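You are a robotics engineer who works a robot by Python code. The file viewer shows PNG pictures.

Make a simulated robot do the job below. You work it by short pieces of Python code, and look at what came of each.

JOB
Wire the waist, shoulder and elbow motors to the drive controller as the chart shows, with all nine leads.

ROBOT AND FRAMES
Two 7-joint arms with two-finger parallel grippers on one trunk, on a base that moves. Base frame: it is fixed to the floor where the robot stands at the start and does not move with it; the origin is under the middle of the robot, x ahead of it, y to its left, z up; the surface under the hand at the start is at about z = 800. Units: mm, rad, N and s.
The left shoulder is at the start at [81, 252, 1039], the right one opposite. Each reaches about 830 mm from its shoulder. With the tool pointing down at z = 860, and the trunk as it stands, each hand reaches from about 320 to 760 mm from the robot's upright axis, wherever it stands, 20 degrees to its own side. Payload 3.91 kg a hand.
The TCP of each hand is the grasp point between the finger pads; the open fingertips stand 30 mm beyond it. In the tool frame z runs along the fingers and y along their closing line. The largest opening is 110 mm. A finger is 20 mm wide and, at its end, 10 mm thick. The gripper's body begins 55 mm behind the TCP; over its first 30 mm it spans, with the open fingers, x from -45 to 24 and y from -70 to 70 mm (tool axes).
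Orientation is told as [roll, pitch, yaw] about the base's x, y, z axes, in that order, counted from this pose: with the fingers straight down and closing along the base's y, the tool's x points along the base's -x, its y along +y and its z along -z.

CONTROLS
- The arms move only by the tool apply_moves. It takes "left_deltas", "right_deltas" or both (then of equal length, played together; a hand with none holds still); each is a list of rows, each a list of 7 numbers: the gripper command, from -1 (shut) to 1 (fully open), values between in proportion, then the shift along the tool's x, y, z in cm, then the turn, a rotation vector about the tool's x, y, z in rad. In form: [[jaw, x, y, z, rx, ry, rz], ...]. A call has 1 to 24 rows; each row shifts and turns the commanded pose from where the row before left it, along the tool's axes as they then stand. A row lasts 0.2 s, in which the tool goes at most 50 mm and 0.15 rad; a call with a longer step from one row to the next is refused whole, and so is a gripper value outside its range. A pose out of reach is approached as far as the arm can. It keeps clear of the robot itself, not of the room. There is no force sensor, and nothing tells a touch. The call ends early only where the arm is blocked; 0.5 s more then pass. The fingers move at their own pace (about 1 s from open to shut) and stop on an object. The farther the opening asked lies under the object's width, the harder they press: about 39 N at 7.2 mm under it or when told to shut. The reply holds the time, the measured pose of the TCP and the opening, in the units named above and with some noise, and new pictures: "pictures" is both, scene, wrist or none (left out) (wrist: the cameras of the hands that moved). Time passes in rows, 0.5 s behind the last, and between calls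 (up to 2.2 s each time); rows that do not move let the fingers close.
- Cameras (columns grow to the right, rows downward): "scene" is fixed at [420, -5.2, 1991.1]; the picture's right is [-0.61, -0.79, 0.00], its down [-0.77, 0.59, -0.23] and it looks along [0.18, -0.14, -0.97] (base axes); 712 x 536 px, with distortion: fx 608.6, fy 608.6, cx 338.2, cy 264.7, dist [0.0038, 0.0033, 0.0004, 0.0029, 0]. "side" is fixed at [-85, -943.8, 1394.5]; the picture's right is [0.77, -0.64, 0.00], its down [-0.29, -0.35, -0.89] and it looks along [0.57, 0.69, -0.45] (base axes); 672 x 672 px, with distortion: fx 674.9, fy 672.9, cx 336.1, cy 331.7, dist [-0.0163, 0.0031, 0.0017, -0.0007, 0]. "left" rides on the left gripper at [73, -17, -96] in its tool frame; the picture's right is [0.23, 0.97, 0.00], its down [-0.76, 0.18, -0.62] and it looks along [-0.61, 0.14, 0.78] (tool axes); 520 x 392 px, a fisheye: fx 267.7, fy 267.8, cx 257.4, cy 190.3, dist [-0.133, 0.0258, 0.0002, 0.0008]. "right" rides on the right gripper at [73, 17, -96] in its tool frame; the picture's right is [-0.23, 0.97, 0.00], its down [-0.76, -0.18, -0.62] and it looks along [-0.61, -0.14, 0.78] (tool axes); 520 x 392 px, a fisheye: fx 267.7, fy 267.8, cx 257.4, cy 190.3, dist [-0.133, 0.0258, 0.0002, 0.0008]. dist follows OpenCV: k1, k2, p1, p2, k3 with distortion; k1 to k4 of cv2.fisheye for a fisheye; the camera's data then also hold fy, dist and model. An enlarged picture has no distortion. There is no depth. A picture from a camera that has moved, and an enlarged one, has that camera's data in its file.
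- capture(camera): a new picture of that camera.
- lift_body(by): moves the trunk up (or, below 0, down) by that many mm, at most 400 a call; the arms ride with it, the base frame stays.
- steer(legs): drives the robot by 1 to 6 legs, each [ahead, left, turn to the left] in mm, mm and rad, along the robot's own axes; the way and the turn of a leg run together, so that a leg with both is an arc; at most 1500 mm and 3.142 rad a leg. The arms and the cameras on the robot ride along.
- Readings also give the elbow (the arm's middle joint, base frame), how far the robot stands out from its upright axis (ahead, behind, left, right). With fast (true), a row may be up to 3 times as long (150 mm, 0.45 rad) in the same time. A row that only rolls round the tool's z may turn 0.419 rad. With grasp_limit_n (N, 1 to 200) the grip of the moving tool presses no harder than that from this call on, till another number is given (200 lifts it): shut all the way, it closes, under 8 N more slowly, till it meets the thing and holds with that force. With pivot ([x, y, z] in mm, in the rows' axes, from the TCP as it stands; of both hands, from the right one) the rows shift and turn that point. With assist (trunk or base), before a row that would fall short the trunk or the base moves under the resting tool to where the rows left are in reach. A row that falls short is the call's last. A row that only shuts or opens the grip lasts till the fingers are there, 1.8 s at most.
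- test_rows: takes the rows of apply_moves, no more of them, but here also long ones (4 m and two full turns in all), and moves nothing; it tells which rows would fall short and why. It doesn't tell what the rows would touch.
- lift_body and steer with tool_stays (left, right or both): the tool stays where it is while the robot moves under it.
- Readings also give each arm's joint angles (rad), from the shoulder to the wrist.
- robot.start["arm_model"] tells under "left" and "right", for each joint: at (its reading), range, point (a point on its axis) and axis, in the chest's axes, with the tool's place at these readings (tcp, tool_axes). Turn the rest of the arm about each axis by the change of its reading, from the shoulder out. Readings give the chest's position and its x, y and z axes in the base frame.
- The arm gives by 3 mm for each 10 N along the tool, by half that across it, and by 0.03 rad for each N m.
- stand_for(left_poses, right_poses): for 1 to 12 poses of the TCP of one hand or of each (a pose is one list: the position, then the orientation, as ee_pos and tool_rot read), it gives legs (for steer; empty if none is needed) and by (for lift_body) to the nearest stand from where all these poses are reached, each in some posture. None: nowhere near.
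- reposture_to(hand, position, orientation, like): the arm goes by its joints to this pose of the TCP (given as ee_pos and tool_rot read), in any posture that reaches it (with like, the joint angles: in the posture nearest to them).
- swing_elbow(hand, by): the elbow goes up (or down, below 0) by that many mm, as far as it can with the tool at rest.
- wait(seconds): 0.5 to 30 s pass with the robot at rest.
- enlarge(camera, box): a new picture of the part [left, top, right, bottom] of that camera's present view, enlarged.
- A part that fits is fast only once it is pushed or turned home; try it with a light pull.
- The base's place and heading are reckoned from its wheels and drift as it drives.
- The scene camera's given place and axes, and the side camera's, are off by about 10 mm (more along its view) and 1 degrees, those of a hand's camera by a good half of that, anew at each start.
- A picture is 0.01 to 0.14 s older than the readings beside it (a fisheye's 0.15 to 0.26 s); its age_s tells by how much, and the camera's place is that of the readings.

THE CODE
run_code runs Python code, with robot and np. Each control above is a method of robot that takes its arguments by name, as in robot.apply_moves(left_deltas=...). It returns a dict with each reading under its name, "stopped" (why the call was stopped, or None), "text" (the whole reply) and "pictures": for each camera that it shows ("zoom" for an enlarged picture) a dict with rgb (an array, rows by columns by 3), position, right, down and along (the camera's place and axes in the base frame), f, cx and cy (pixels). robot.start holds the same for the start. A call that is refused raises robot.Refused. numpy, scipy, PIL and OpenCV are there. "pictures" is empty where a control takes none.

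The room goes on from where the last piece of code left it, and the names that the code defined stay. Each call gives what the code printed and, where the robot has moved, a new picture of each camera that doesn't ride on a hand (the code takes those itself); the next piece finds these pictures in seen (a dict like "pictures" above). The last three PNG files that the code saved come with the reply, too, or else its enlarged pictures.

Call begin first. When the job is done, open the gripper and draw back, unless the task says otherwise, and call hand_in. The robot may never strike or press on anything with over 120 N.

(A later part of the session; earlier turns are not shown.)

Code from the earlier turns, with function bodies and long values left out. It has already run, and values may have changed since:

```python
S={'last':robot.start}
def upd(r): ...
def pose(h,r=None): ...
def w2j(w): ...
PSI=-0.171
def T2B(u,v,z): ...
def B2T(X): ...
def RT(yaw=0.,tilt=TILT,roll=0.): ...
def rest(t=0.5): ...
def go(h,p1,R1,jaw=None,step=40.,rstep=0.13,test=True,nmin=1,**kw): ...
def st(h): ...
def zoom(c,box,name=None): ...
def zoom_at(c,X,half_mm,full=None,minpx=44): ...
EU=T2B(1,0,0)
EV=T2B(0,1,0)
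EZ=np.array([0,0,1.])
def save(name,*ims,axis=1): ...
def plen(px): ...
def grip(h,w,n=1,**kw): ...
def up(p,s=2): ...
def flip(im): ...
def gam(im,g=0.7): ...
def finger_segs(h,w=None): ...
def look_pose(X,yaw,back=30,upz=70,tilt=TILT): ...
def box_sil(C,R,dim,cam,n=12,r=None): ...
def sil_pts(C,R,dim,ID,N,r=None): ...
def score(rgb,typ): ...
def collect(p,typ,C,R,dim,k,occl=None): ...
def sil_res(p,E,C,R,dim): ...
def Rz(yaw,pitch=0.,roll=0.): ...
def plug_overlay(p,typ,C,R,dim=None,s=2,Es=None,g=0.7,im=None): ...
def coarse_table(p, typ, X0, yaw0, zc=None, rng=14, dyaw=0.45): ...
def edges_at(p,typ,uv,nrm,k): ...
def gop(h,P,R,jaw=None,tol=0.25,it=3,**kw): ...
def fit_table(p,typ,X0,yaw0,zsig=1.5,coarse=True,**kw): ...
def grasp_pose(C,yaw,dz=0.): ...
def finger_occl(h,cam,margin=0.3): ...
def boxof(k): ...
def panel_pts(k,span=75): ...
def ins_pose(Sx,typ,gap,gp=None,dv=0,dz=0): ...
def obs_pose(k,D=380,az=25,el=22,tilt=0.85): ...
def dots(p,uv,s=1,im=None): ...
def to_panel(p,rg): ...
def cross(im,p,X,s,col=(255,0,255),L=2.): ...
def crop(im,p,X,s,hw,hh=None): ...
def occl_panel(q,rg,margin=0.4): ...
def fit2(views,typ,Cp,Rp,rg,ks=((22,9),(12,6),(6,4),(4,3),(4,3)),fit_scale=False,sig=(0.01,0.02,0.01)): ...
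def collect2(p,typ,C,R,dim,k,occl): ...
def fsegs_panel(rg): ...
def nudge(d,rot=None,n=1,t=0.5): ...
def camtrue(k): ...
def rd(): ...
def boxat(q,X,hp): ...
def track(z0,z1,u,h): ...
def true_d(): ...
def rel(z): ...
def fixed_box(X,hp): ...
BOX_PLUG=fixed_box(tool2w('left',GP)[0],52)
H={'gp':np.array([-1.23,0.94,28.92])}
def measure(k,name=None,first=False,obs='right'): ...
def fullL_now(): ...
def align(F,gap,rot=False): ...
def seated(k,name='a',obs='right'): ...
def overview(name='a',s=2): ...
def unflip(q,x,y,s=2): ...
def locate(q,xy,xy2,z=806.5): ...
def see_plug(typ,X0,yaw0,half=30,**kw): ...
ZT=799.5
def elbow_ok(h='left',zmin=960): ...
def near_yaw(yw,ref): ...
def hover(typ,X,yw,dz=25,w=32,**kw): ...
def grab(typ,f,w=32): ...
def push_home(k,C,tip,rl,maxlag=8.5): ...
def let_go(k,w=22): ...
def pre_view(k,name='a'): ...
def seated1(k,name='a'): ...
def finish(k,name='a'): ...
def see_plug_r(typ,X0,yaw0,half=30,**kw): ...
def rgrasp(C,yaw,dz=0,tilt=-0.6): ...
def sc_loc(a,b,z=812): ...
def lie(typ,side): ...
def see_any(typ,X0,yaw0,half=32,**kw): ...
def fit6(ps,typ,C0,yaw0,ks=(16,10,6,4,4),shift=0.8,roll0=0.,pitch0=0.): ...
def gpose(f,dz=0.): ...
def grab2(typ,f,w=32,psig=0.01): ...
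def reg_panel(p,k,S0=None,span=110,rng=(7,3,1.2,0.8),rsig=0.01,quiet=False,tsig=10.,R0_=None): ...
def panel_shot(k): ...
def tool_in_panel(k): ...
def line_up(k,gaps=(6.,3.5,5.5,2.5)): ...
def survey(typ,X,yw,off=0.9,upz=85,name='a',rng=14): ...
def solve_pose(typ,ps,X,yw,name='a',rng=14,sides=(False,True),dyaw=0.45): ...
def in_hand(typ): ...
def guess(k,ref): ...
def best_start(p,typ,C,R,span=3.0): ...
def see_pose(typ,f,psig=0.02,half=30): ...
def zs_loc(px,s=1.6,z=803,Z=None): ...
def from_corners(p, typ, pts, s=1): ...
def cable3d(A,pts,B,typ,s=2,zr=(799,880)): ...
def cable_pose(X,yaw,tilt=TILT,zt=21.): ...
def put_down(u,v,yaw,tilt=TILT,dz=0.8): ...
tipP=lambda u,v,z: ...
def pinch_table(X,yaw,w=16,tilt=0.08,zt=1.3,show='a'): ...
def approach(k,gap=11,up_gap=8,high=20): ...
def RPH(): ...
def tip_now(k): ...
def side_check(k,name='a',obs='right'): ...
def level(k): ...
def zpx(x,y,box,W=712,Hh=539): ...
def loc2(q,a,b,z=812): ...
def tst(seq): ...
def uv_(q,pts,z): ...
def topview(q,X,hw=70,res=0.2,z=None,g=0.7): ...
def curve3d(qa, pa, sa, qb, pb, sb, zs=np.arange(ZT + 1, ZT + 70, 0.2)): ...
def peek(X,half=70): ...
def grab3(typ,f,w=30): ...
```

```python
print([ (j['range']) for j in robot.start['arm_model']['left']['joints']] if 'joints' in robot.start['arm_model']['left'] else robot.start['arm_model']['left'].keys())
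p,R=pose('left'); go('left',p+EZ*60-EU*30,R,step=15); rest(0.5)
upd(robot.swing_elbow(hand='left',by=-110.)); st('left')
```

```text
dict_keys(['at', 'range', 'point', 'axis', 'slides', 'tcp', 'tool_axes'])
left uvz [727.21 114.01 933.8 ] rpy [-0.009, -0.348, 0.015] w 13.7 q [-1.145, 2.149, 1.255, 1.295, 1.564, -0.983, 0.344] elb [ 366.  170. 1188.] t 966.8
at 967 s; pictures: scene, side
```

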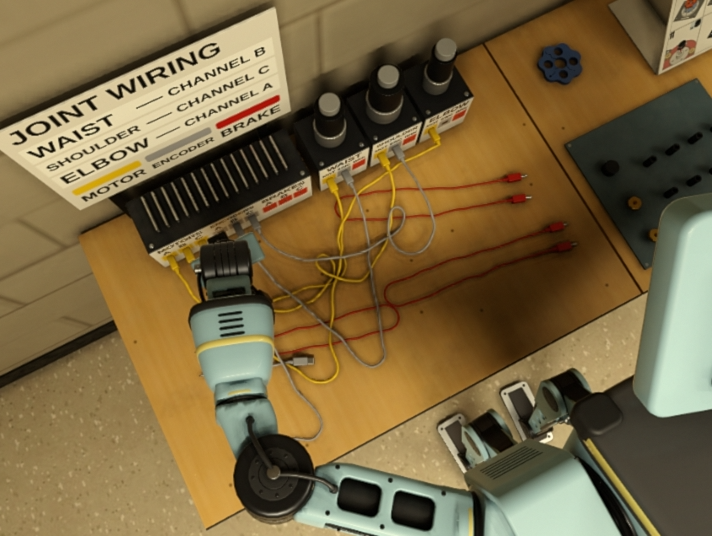

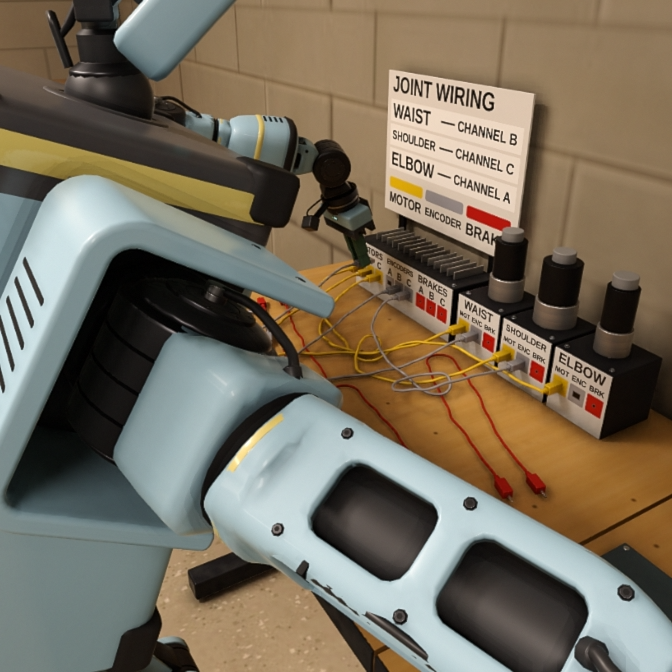

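```python
print(np.round(robot.start['arm_model']['left']['range'],2).tolist())
approach('eA',9); g2=pre_view('eA','a'); print(H['gp'])
```

```text
[[-1.15, 2.97], [-0.4, 2.57], [-2.57, 2.57], [0.03, 2.51], [-2.86, 2.86], [-2.01, 2.01], [-3.0, 3.0]]
panel eA [804.11 115.27 849.82] rot [-0.009, 0.003, 0.008] n 125 med 0.049 sd [0.04 0.02 0.04]
left uvz [755.93 116.33 875.  ] rpy [-0.01, -0.346, 0.016] w 13.7 q [-1.117, 2.347, 0.918, 1.047, 1.887, -0.75, 0.194] elb [ 410.  129. 1186.] t 971.4
tip [-9.46  0.88  0.18] 116 0.051
in hand [-0.15  0.95 29.15] shift [-0.51  0.   -0.18] pitch 0.018 n 35 med 0.46
[-0.69  0.95 29.16]
at 971 s; pictures: scene, side, a.png
```

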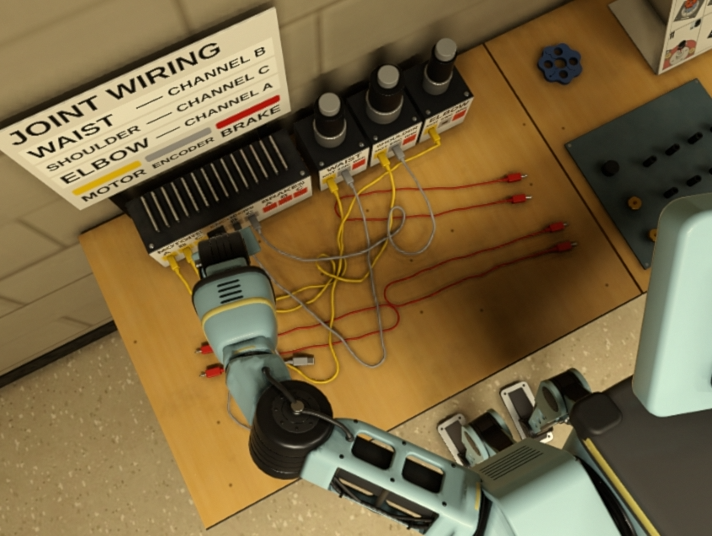

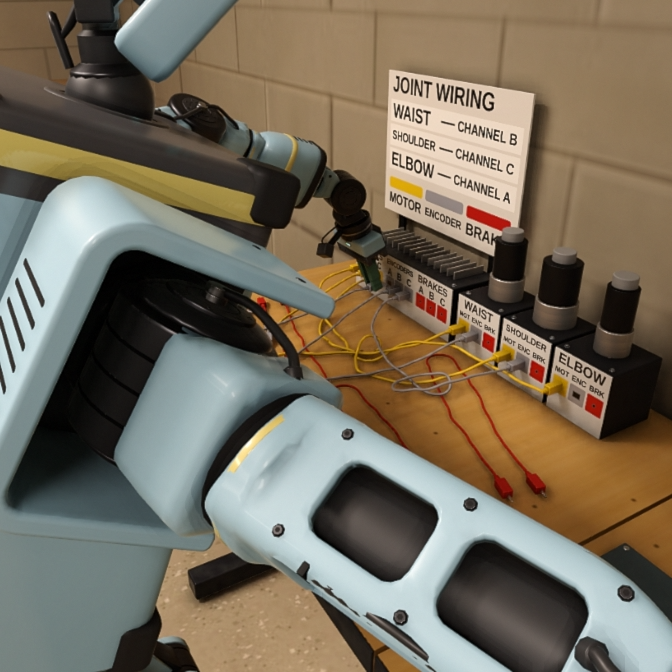

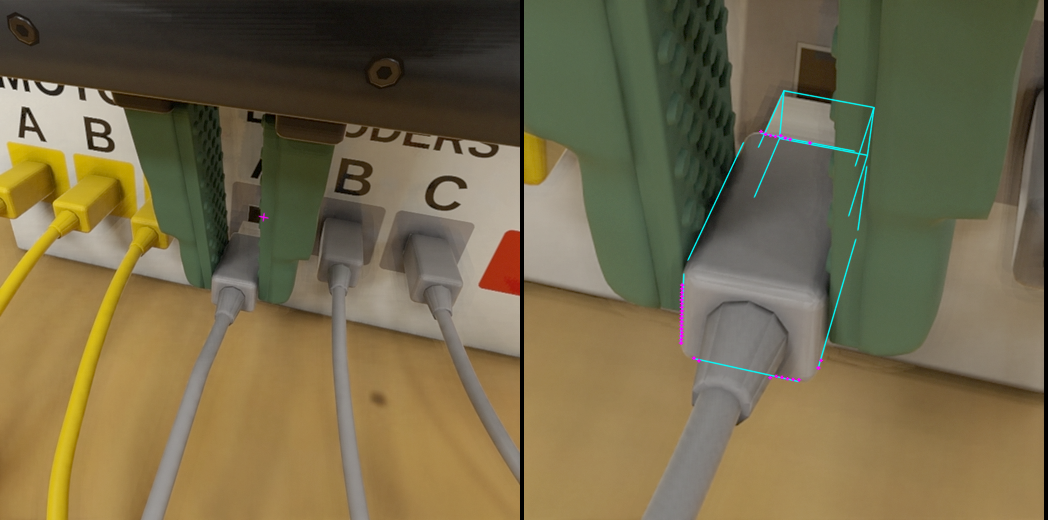

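```python
p,R=pose('left'); tst([(p+EU*35,R)])
H['gp']=(H['gp']+g2*2)/3; H['pitch']=0.015
level('eA'); ok=finish('eA','a'); st('left')
```

```text
1 every row is in reach
  tip [-2.21 -0.26 -0.75] aim [-2.44 -0.05 -0.15] spread [0.23 0.42 0.45] 112 sd [0.04 0.02 0.03]
  push C [-24.7    0.74  -0.33] in 3.1 lag -0.1 pitch -0.366
  push C [-23.27   0.48  -0.2 ] in 4.6 lag 1.9 pitch -0.361
  push C [-20.17   0.44  -0.21] in 7.7 lag 2.3 pitch -0.361
  push C [-18.98   0.55  -0.09] in 8.8 lag 4.7 pitch -0.355
  push C [-15.25   0.46  -0.06] in 12.6 lag 4.4 pitch -0.355
  push C [-13.94   0.47  -0.02] in 13.9 lag 5.1 pitch -0.355
  push C [-13.82   0.47   0.14] in 14.0 lag 7.0 pitch -0.347
  light pull C [-13.97   0.43  -0.24] -0.368
home: True
seated eA [-14.73   0.25   0.01] [-0.007, -0.001, -0.008] 57
left uvz [765.71 116.7  908.5 ] rpy [-0.011, -0.367, 0.007] w 21.7 q [-1.021, 2.368, 0.826, 1.045, 1.981, -0.752, 0.152] elb [ 414.  124. 1210.] t 991.3
at 991 s; pictures: scene, side, a.png
```

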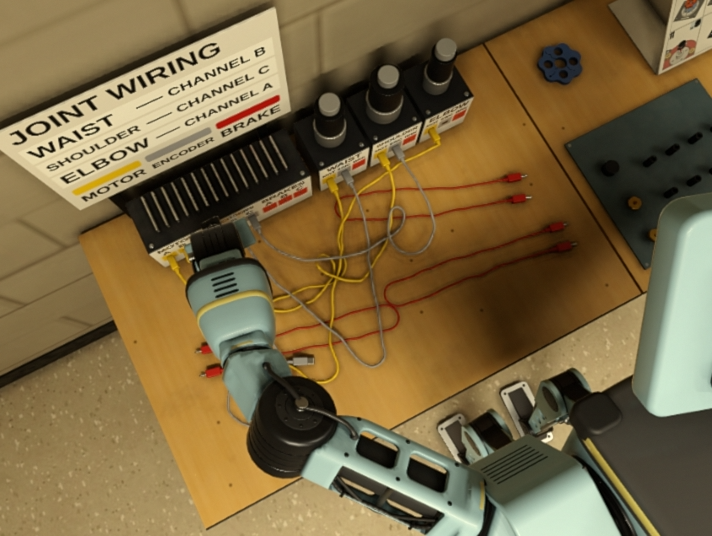

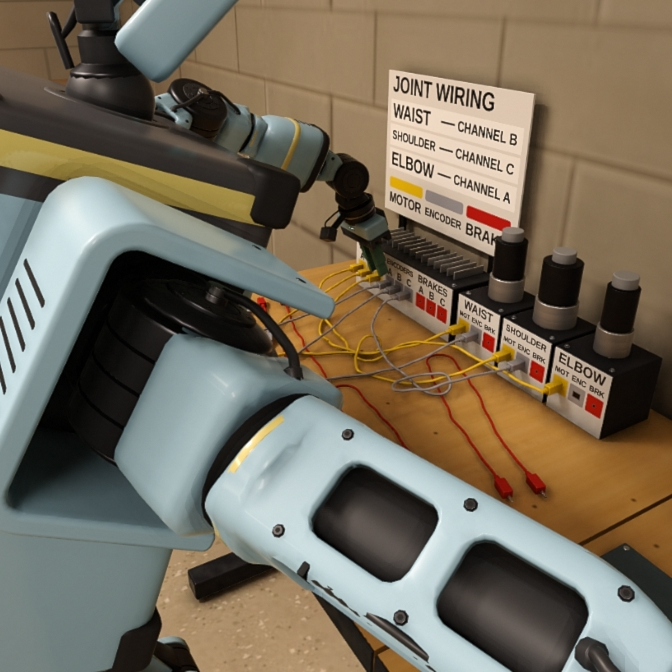

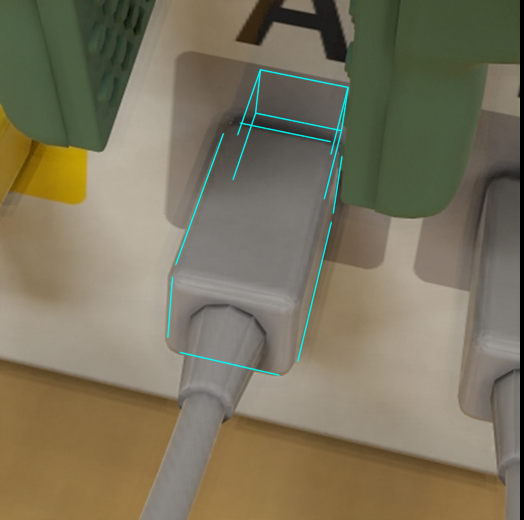

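```python
p,R=pose('left'); go('left',p+EZ*80-EU*40,R,step=30)
go('left',T2B(480,260,1180),RT(-0.5),jaw=w2j(60)); rest(0.5); st('left')
L=S['last']
r=robot.reposture_to(hand='left',position=list(map(float,L['left_ee_pos'])),orientation=list(map(float,L['left_tool_rot'])),like=[1.7,1.3,-1.2,1.6,1.8,-1.6,-0.3]); upd(r); st('left')
z=zoom('scene',[150,190,450,460],'z1')
```

```text
left uvz [ 479.5   257.96 1180.  ] rpy [-0.004, -0.349, -0.495] w 59.6 q [0.101, 1.487, 0.92, 1.574, 1.674, -1.911, -0.478] elb [ 181.  242. 1177.] t 995.4
left uvz [ 479.02  258.38 1183.9 ] rpy [0.004, -0.361, -0.503] w 59.6 q [-0.887, 1.499, 1.812, 1.583, 1.745, -1.817, -0.492] elb [ 162.  240. 1199.] t 1000.1
at 1000 s; pictures: scene, side, z1.png
```

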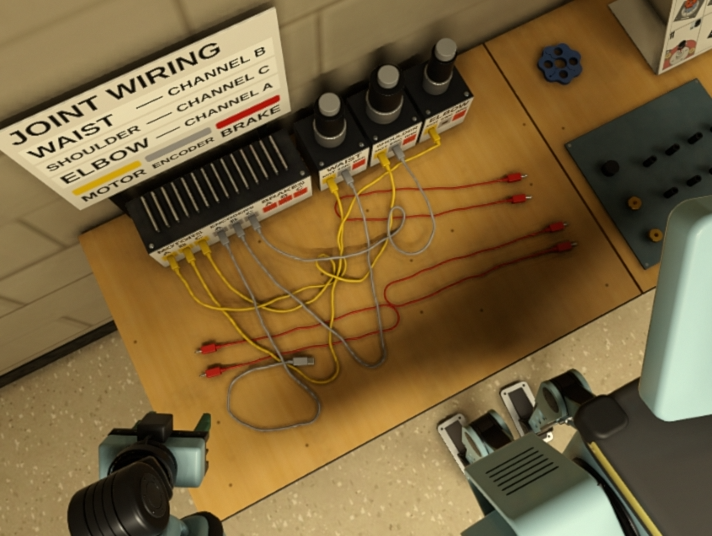

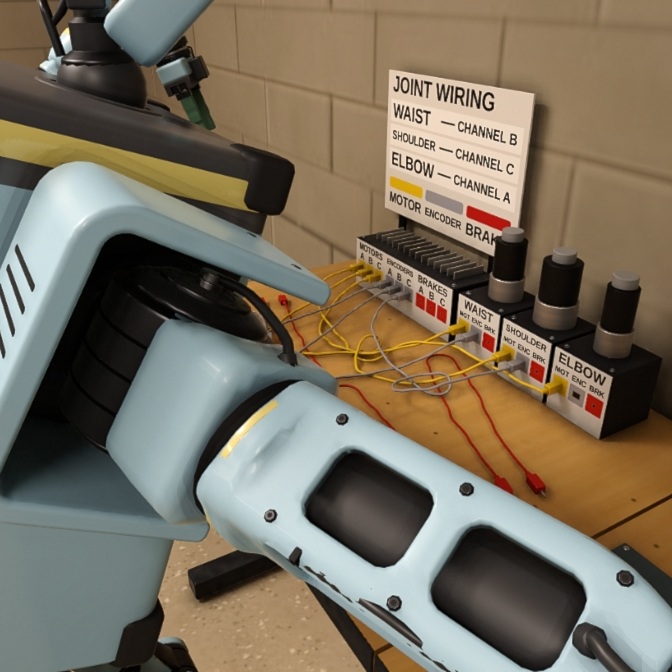

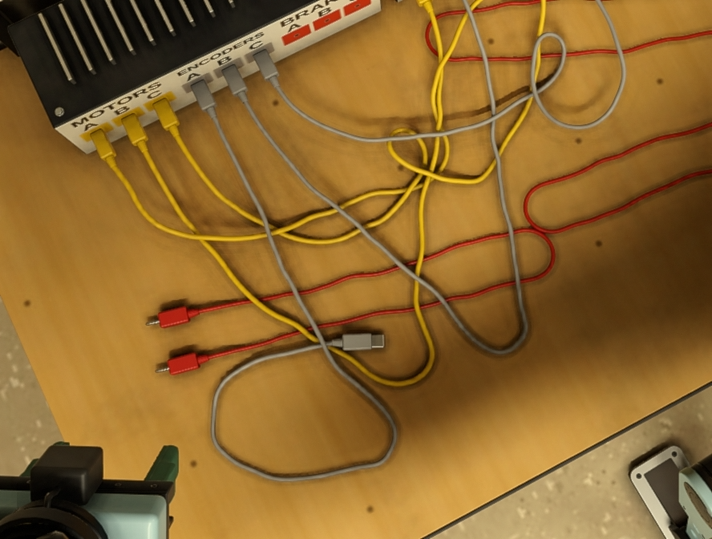

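```python
P=T2B(520,60,1100); 
r=robot.reposture_to(hand='left',position=list(map(float,P)),orientation=[0.,-0.35,PSI-1.2],like=[1.7,1.0,-1.2,1.9,1.6,-1.6,-0.5]); upd(r); st('left')
print({k:v for k,v in S['last'].items() if 'chest' in k})
```

```text
left uvz [ 519.9    59.84 1100.9 ] rpy [0.003, -0.352, -1.198] w 59.6 q [1.55, 1.45, -0.857, 1.958, 1.873, -1.609, -0.654] elb [ 229.  235. 1180.] t 1006.3
{'chest position': [81.0, -364.0, 1194.4], 'chest axes': [[0.9185, -0.1585, -0.3623], [0.1701, 0.9854, 0.0], [0.357, -0.0616, 0.9321]]}
at 1006 s; pictures: scene, side
```

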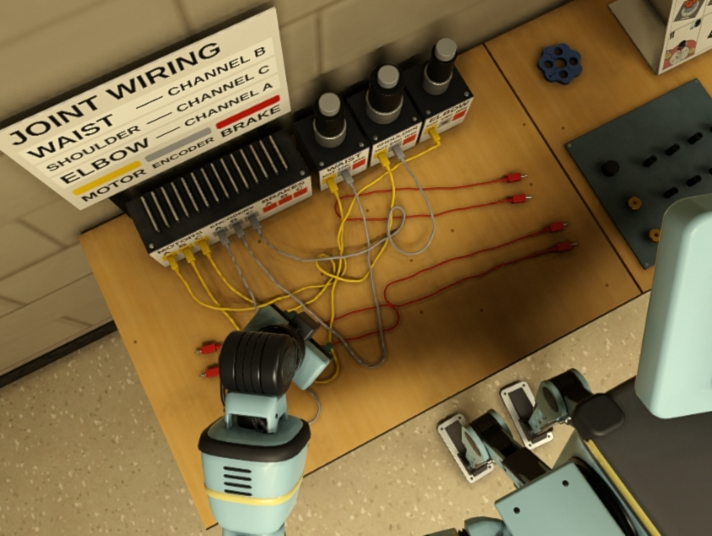

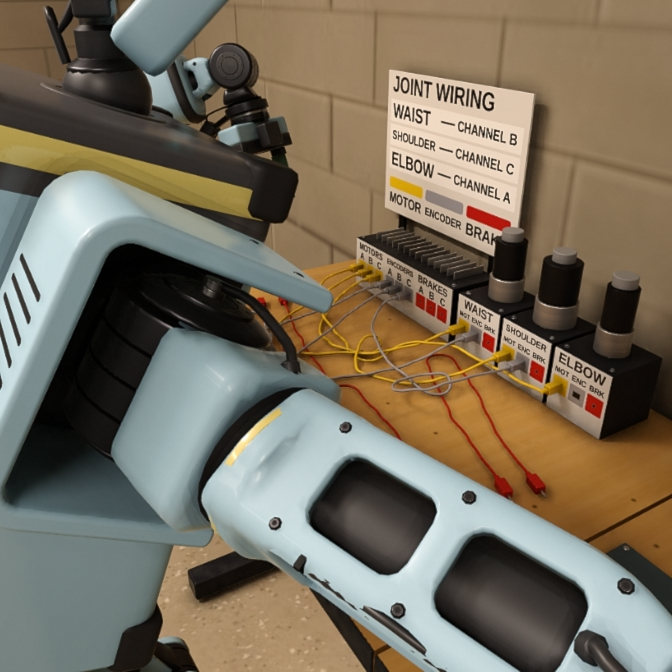

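```python
Xb,yb=loc2(z,(356,342),(383,341)); yb=near_yaw(yb,-2.2); print(B2T(Xb),yb)
go('left',T2B(520,80,960),RT(-1.4)); elbow_ok()
f=survey('e',Xb+EU*2,yb,off=0.8,upz=85,name='a',rng=5); st('left')
im,C0=topview(f['ps'][1],f['C'],45,0.15,z=ZT+3); save('b',im); print(B2T(C0))
```

```text
[517.19  90.34 806.  ] -2.017541072903564
flat ypr [-2.006, -0.072, -0.004] [[514.7, 86.2, 807.3], [515.1, 86.4, 807.7]] err 0.33 n 124
side ypr [-2.019, -0.052, -0.098] [[514.9, 86.4, 807.1], [517.3, 93.1, 814.0]] err 0.89 n 110
left uvz [519.    89.73 875.4 ] rpy [0.005, -0.353, -2.017] w 69.5 q [1.312, 1.319, -1.208, 1.676, 1.751, -1.381, -1.745] elb [ 257.  224. 1129.] t 1011.3
[514.88  86.29 802.5 ]
at 1011 s; pictures: scene, side, a.png, b.png
```

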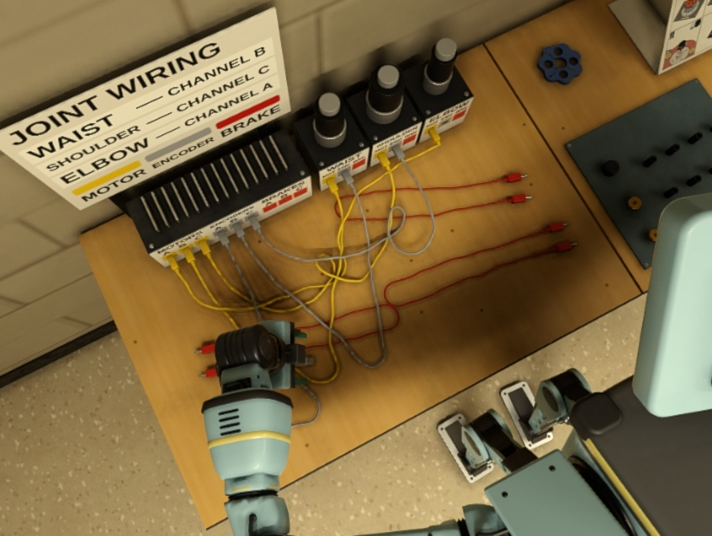

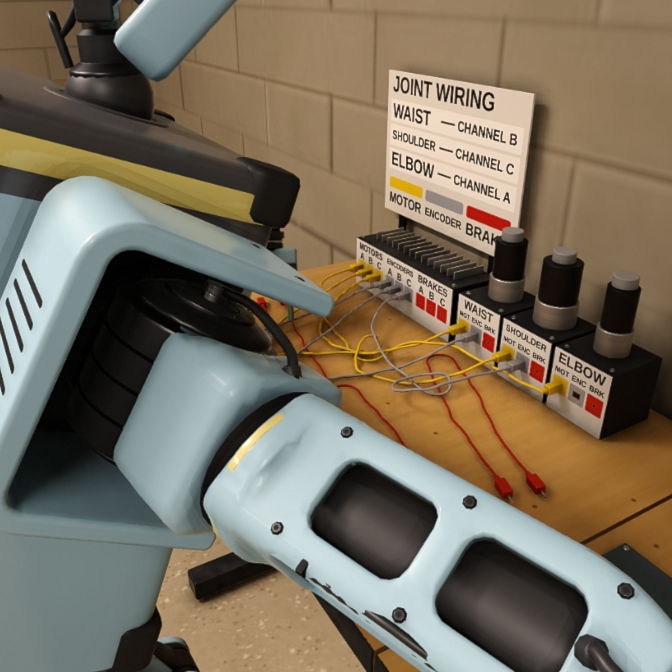

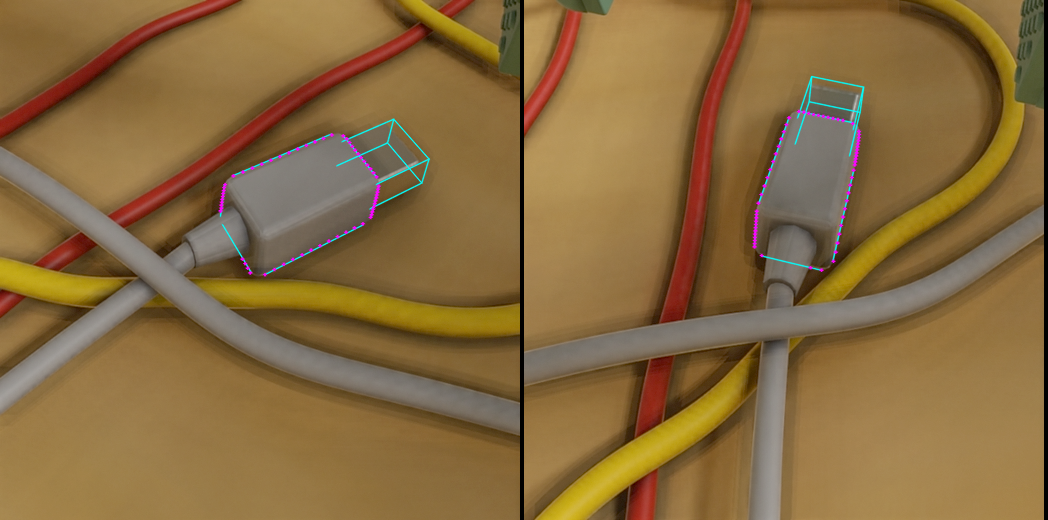

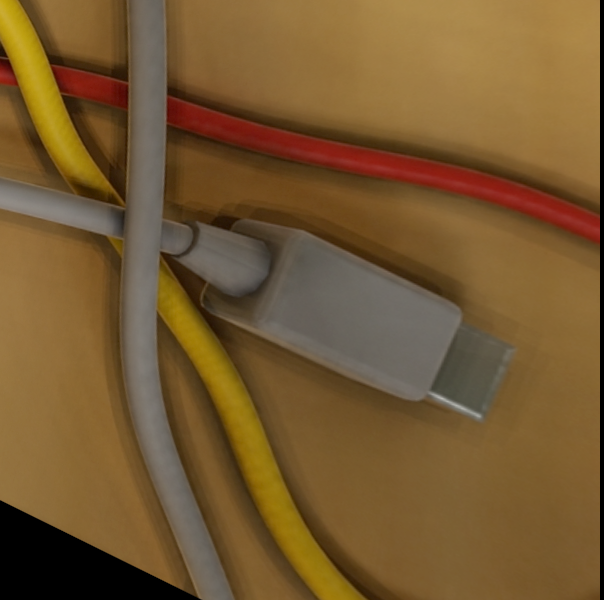

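```python
lie('e',False)
Rp=Rz(f['yaw'],f['pitch'],0); print(Rp[:,0])
R=RT(f['yaw'],0.0); fw=np.cos(f['yaw'])*EU+np.sin(f['yaw'])*EV
Xf=f['C']+fw*3; Xf[2]=ZT+6.8; P=Xf-R@np.array([0,0.9,30.])
go('left',P+EZ*30,R,jaw=w2j(23),step=20); elbow_ok(); rest(0.5); go('left',P+EZ*8,R,step=10); rest(0.6)
f1=see_pose('e',f,0.005); d=f1['C']-f['C']; print(B2T(f1['C'])-B2T(f['C']))
if np.linalg.norm(d)<3: P=P+d*[0.7,0.7,0]
go('left',P,R,step=6); rest(0.6)
im1=flip(gam(zoom('left',BOX_PLUG)['rgb'],0.7)); p,R=pose('left'); gsh=R.T@(f['C']-p); print(gsh)
grip('left',0); rest(0.5); print(S['last']['left_width']); nudge(EZ*12+fw*8,n=2,t=0.6)
im2=flip(gam(zoom('left',BOX_PLUG)['rgb'],0.7)); save('a',im1,im2)
```

```text
[-0.57 -0.82 -0.07]
plug [515.48  86.82 807.12] ypr [-2.0, -0.072, -0.005] med 0.19 n 63
[ 0.59  0.53 -0.39]
[ 3.39 -0.13 29.67]
13.9
at 1018 s; pictures: scene, side, a.png
```

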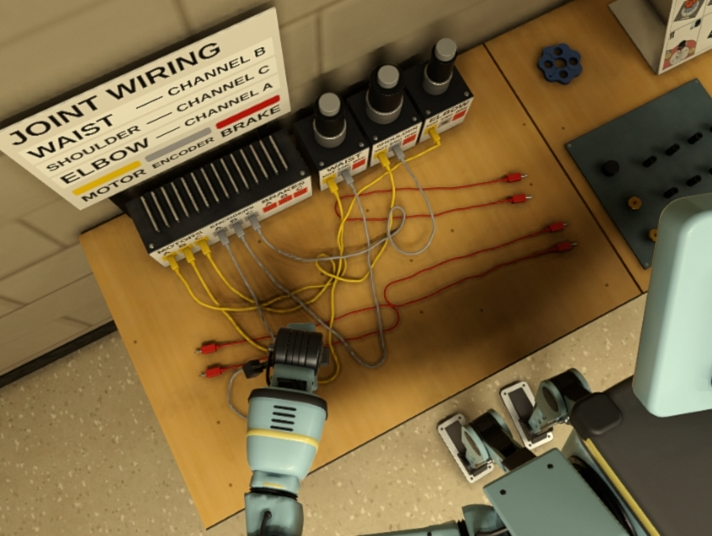

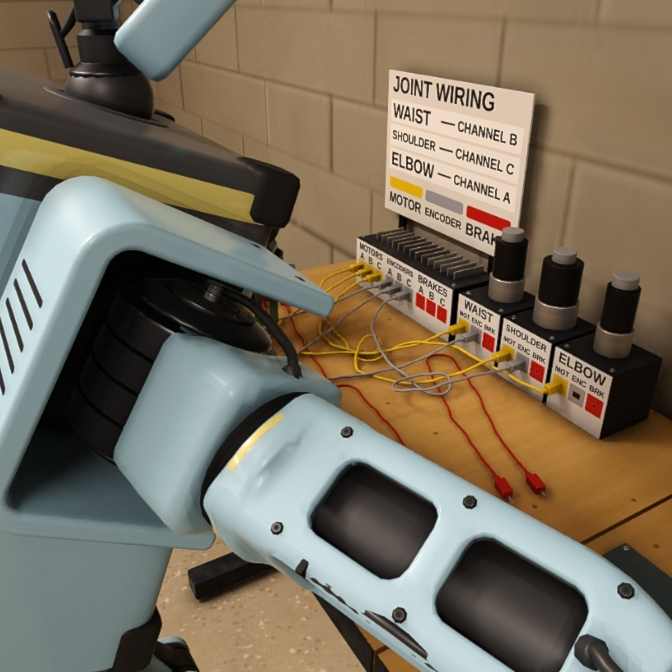

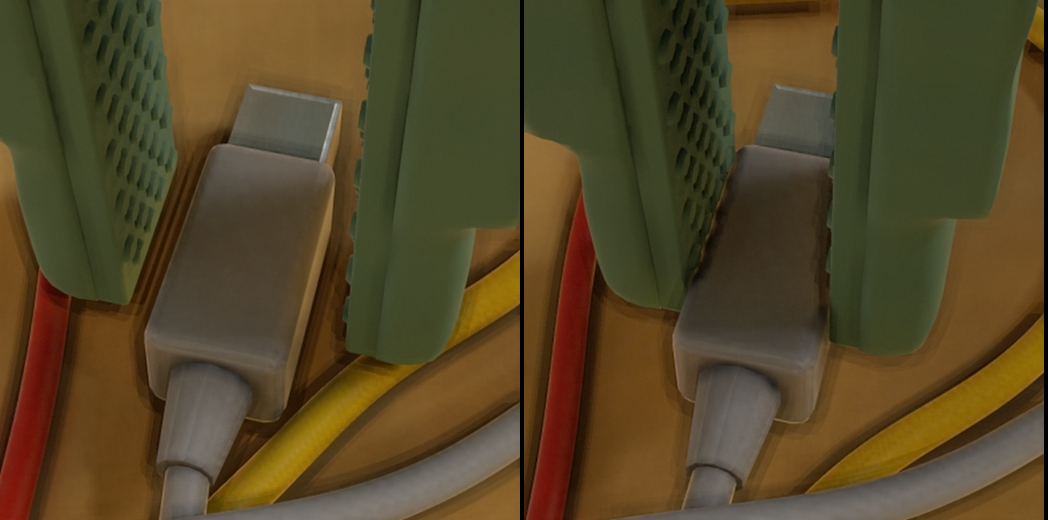

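```python
go('left',T2B(490,30,930),RT(-1.9,0.05),step=20)
go('left',T2B(480,-80,1020),RT(-1.5,0.07),step=20); rest(0.6); z=zoom('scene',[150,190,450,460],'z1')
go('left',T2B(440,-250,960),RT(-1.0,0.07),step=20); rest(0.6); st('left')
z=zoom('scene',[150,190,450,460],'z2')
```

```text
left uvz [ 440.87 -251.75  961.3 ] rpy [-0.002, -0.071, -1.004] w 13.8 q [1.567, 0.564, -1.318, 2.318, 1.318, -1.761, 0.674] elb [ 439.   62. 1083.] t 1025.8
at 1026 s; pictures: scene, side, z1.png, z2.png
```

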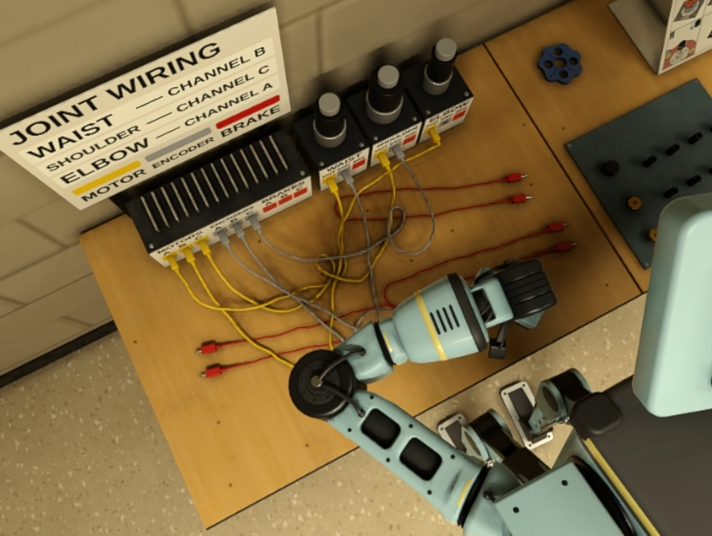

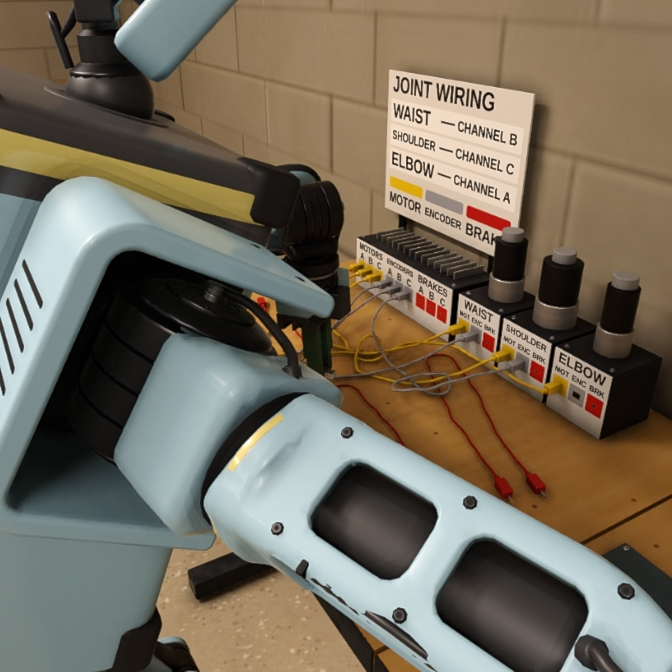

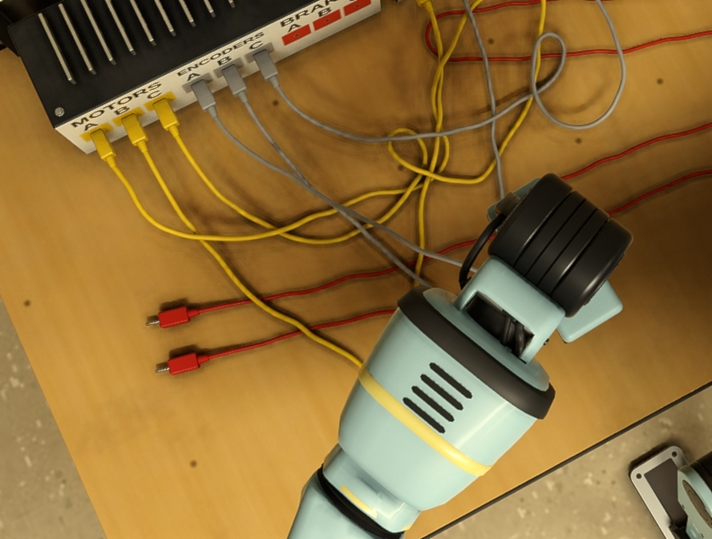

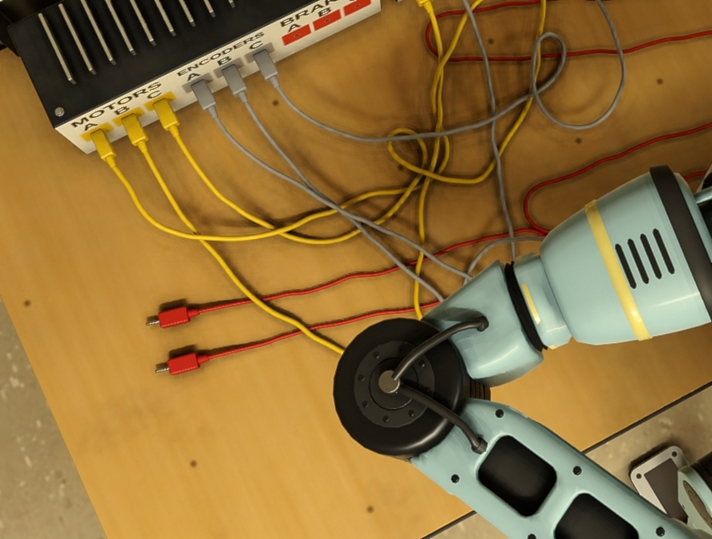

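```python
a=robot.capture(camera='left')['pictures']['left']; b=zoom_at('right',T2B(520,-120,860),170)
save('a',flip(gam(up(a,2),0.7))); save('b',flip(gam(up(b,2),0.7)))
```

```text
at 1027 s; pictures: a.png, b.png
```

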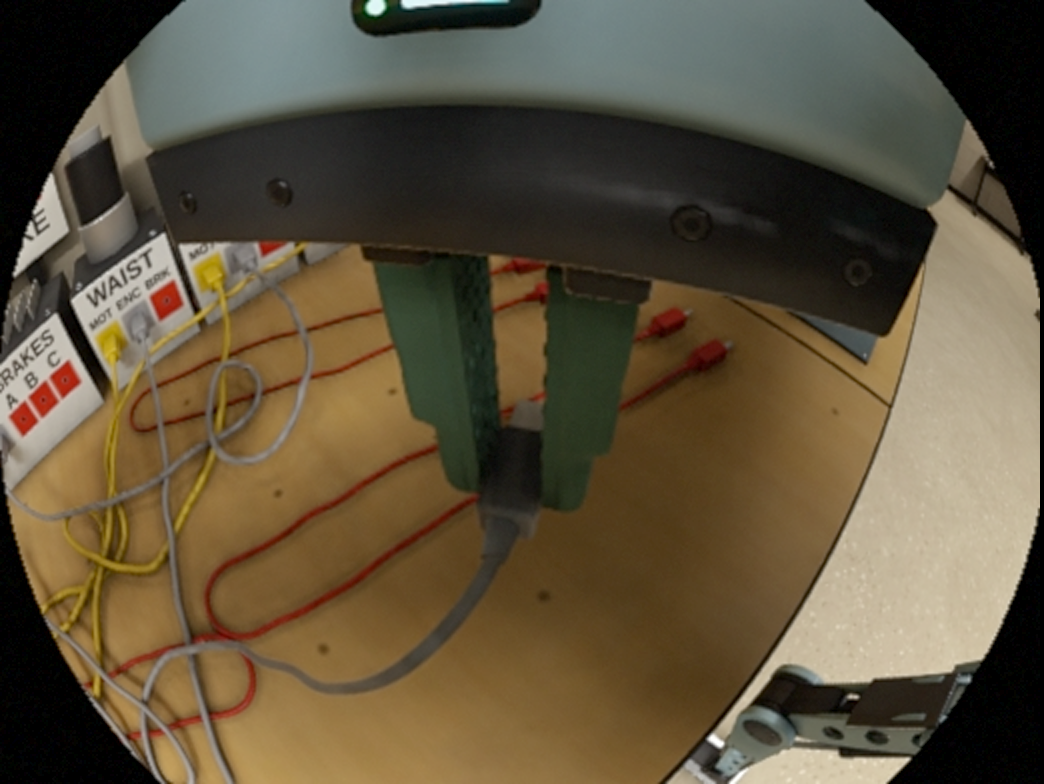

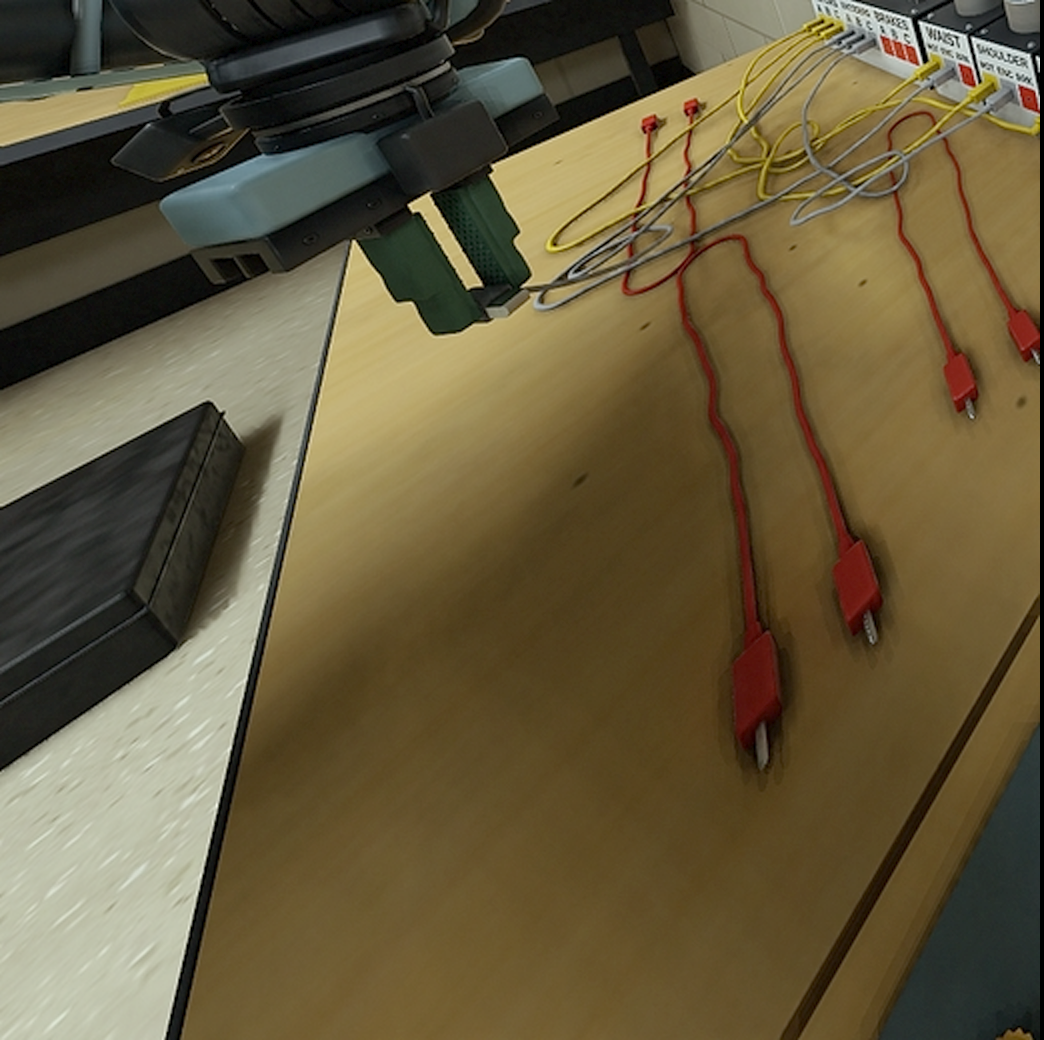

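```python
yw=-1.2; R=RT(yw,0.072); g0=np.array([gsh[0],0.9,gsh[2]]); Cw=T2B(420,-235,ZT+6.6)
go('left',Cw-R@g0+EZ*25,R,step=20); elbow_ok(); rest(0.5); go('left',Cw-R@g0,R,step=6); rest(0.6)
p,R1=pose('left'); Cw=p+R1@g0; print(B2T(Cw))
grip('left',19); rest(0.5); im1=flip(gam(zoom('left',BOX_PLUG)['rgb'],0.7))
f=dict(C=np.array([Cw[0],Cw[1],ZT+6.4]),yaw=yw,pitch=0.,roll=0.)
go('left',*gpose(f,2.5),step=4,rstep=0.08); rest(0.6)
f1=see_pose('e',f,0.01); save('a',im1,f1['im']); print(Rz(yw).T@(f1['C']-f['C']))
```

```text
[ 418.66 -233.89  807.67]
plug [ 420.3  -238.2   806.18] ypr [-1.281, -0.001, -0.002] med 0.60 n 20
[ 4.61 -0.04  0.28]
at 1034 s; pictures: scene, side, a.png
```

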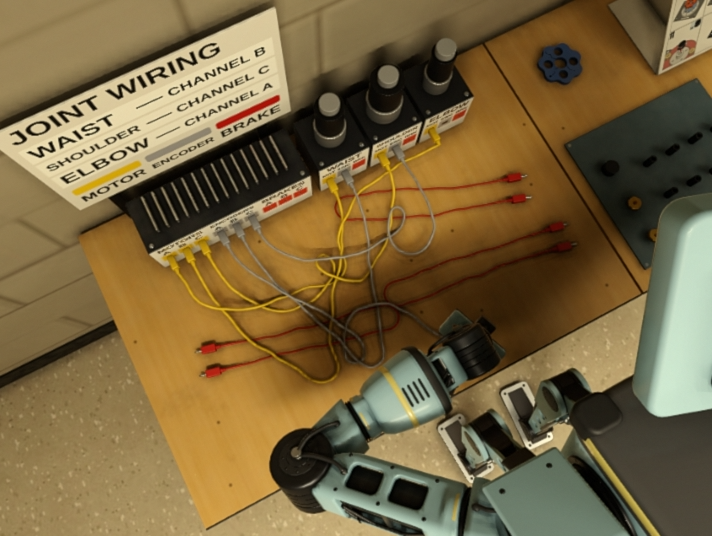

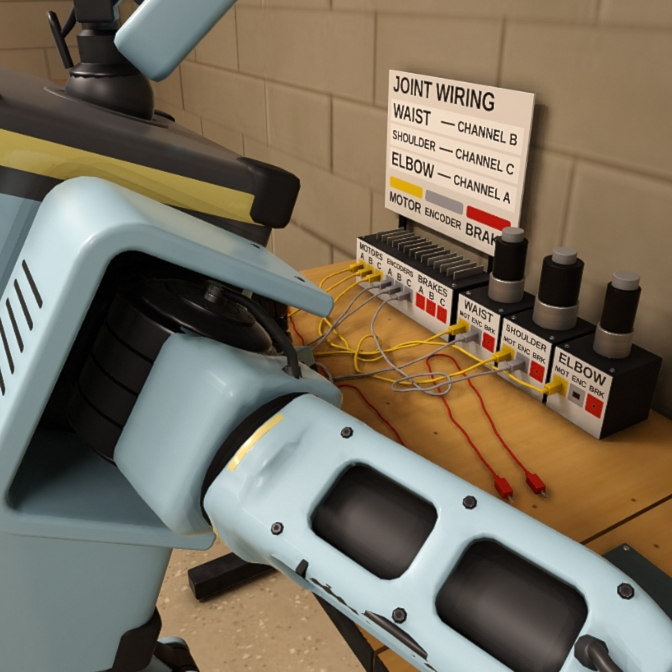

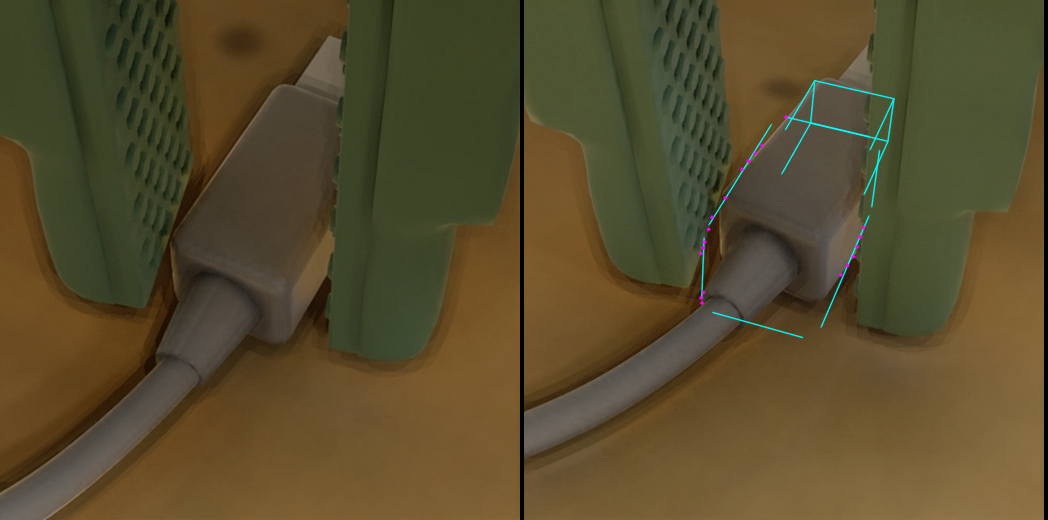

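```python
grip('left',50); rest(0.6); p,R=pose('left'); go('left',p+EZ*45,R,step=20); rest(0.6)
q=rel(zoom_at('left',f['C'],50,fullL_now())); im,C0=topview(q,f['C'],52,0.2,z=ZT+12.4); save('a',flip(gam(q['rgb'],0.6)),im); print(B2T(C0))
```

```text
[ 418.66 -233.89  811.9 ]
at 1037 s; pictures: scene, side, a.png
```

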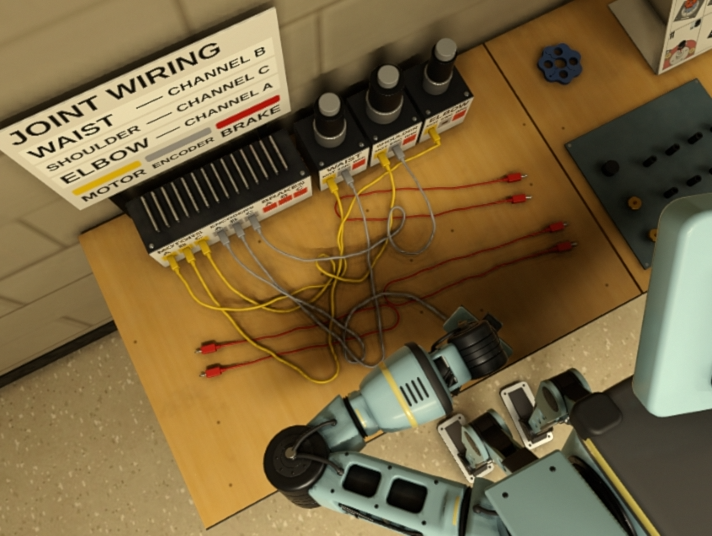

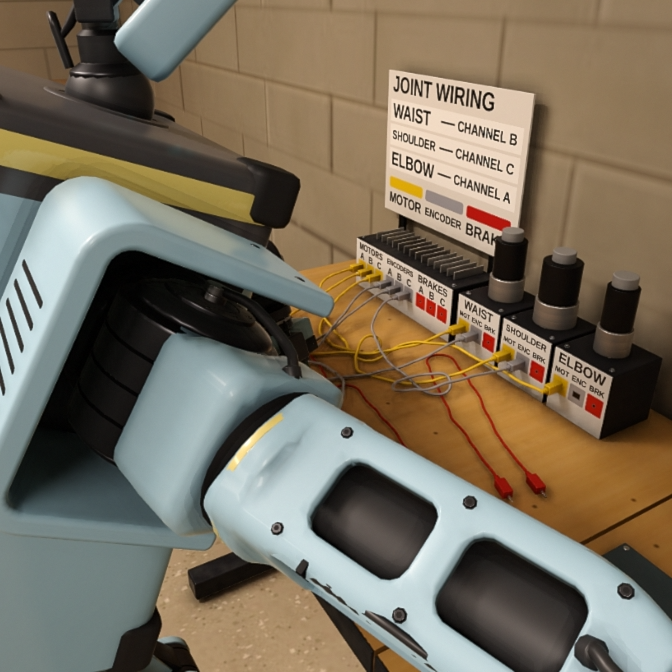

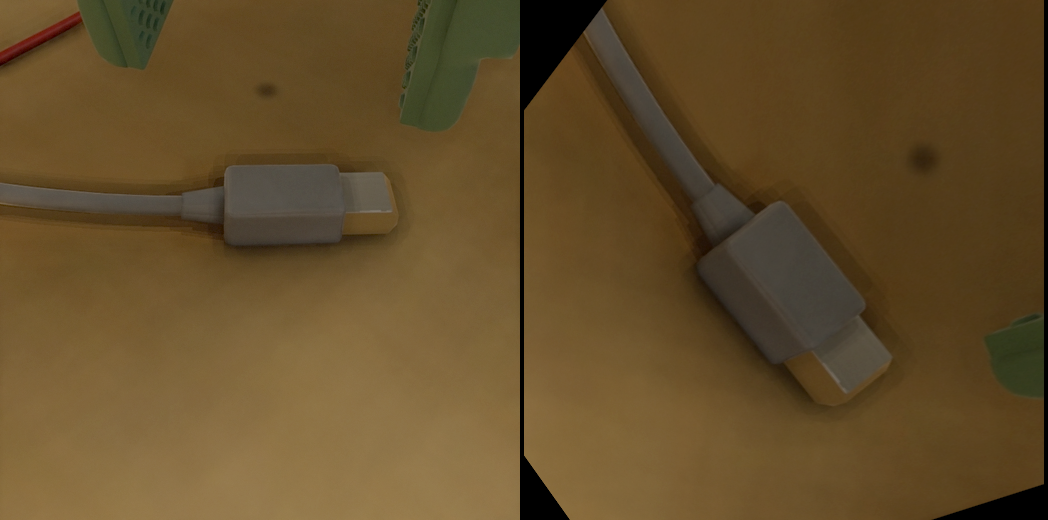

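```python
X0=T2B(415.6,-236.5,806); go('left',*look_pose(X0,-2.47,0,72),jaw=w2j(70)); elbow_ok(); rest(0.6)
q2=rel(zoom_at('left',X0,40,fullL_now()))
f=solve_pose('e',[q,q2],X0,-2.47,'a',2,sides=(False,),dyaw=0.1); st('left')
```

```text
flat ypr [-2.47, -0.007, -0.006] [[415.6, -236.1, 807.0], [414.7, -235.9, 807.2]] err 0.56 n 113
left uvz [ 415.28 -236.99  870.9 ] rpy [0.0, -0.353, -2.476] w 69.9 q [1.522, 0.723, -1.567, 2.178, 1.456, -1.342, -1.052] elb [ 407.  106. 1076.] t 1040.2
at 1040 s; pictures: scene, side, a.png
```

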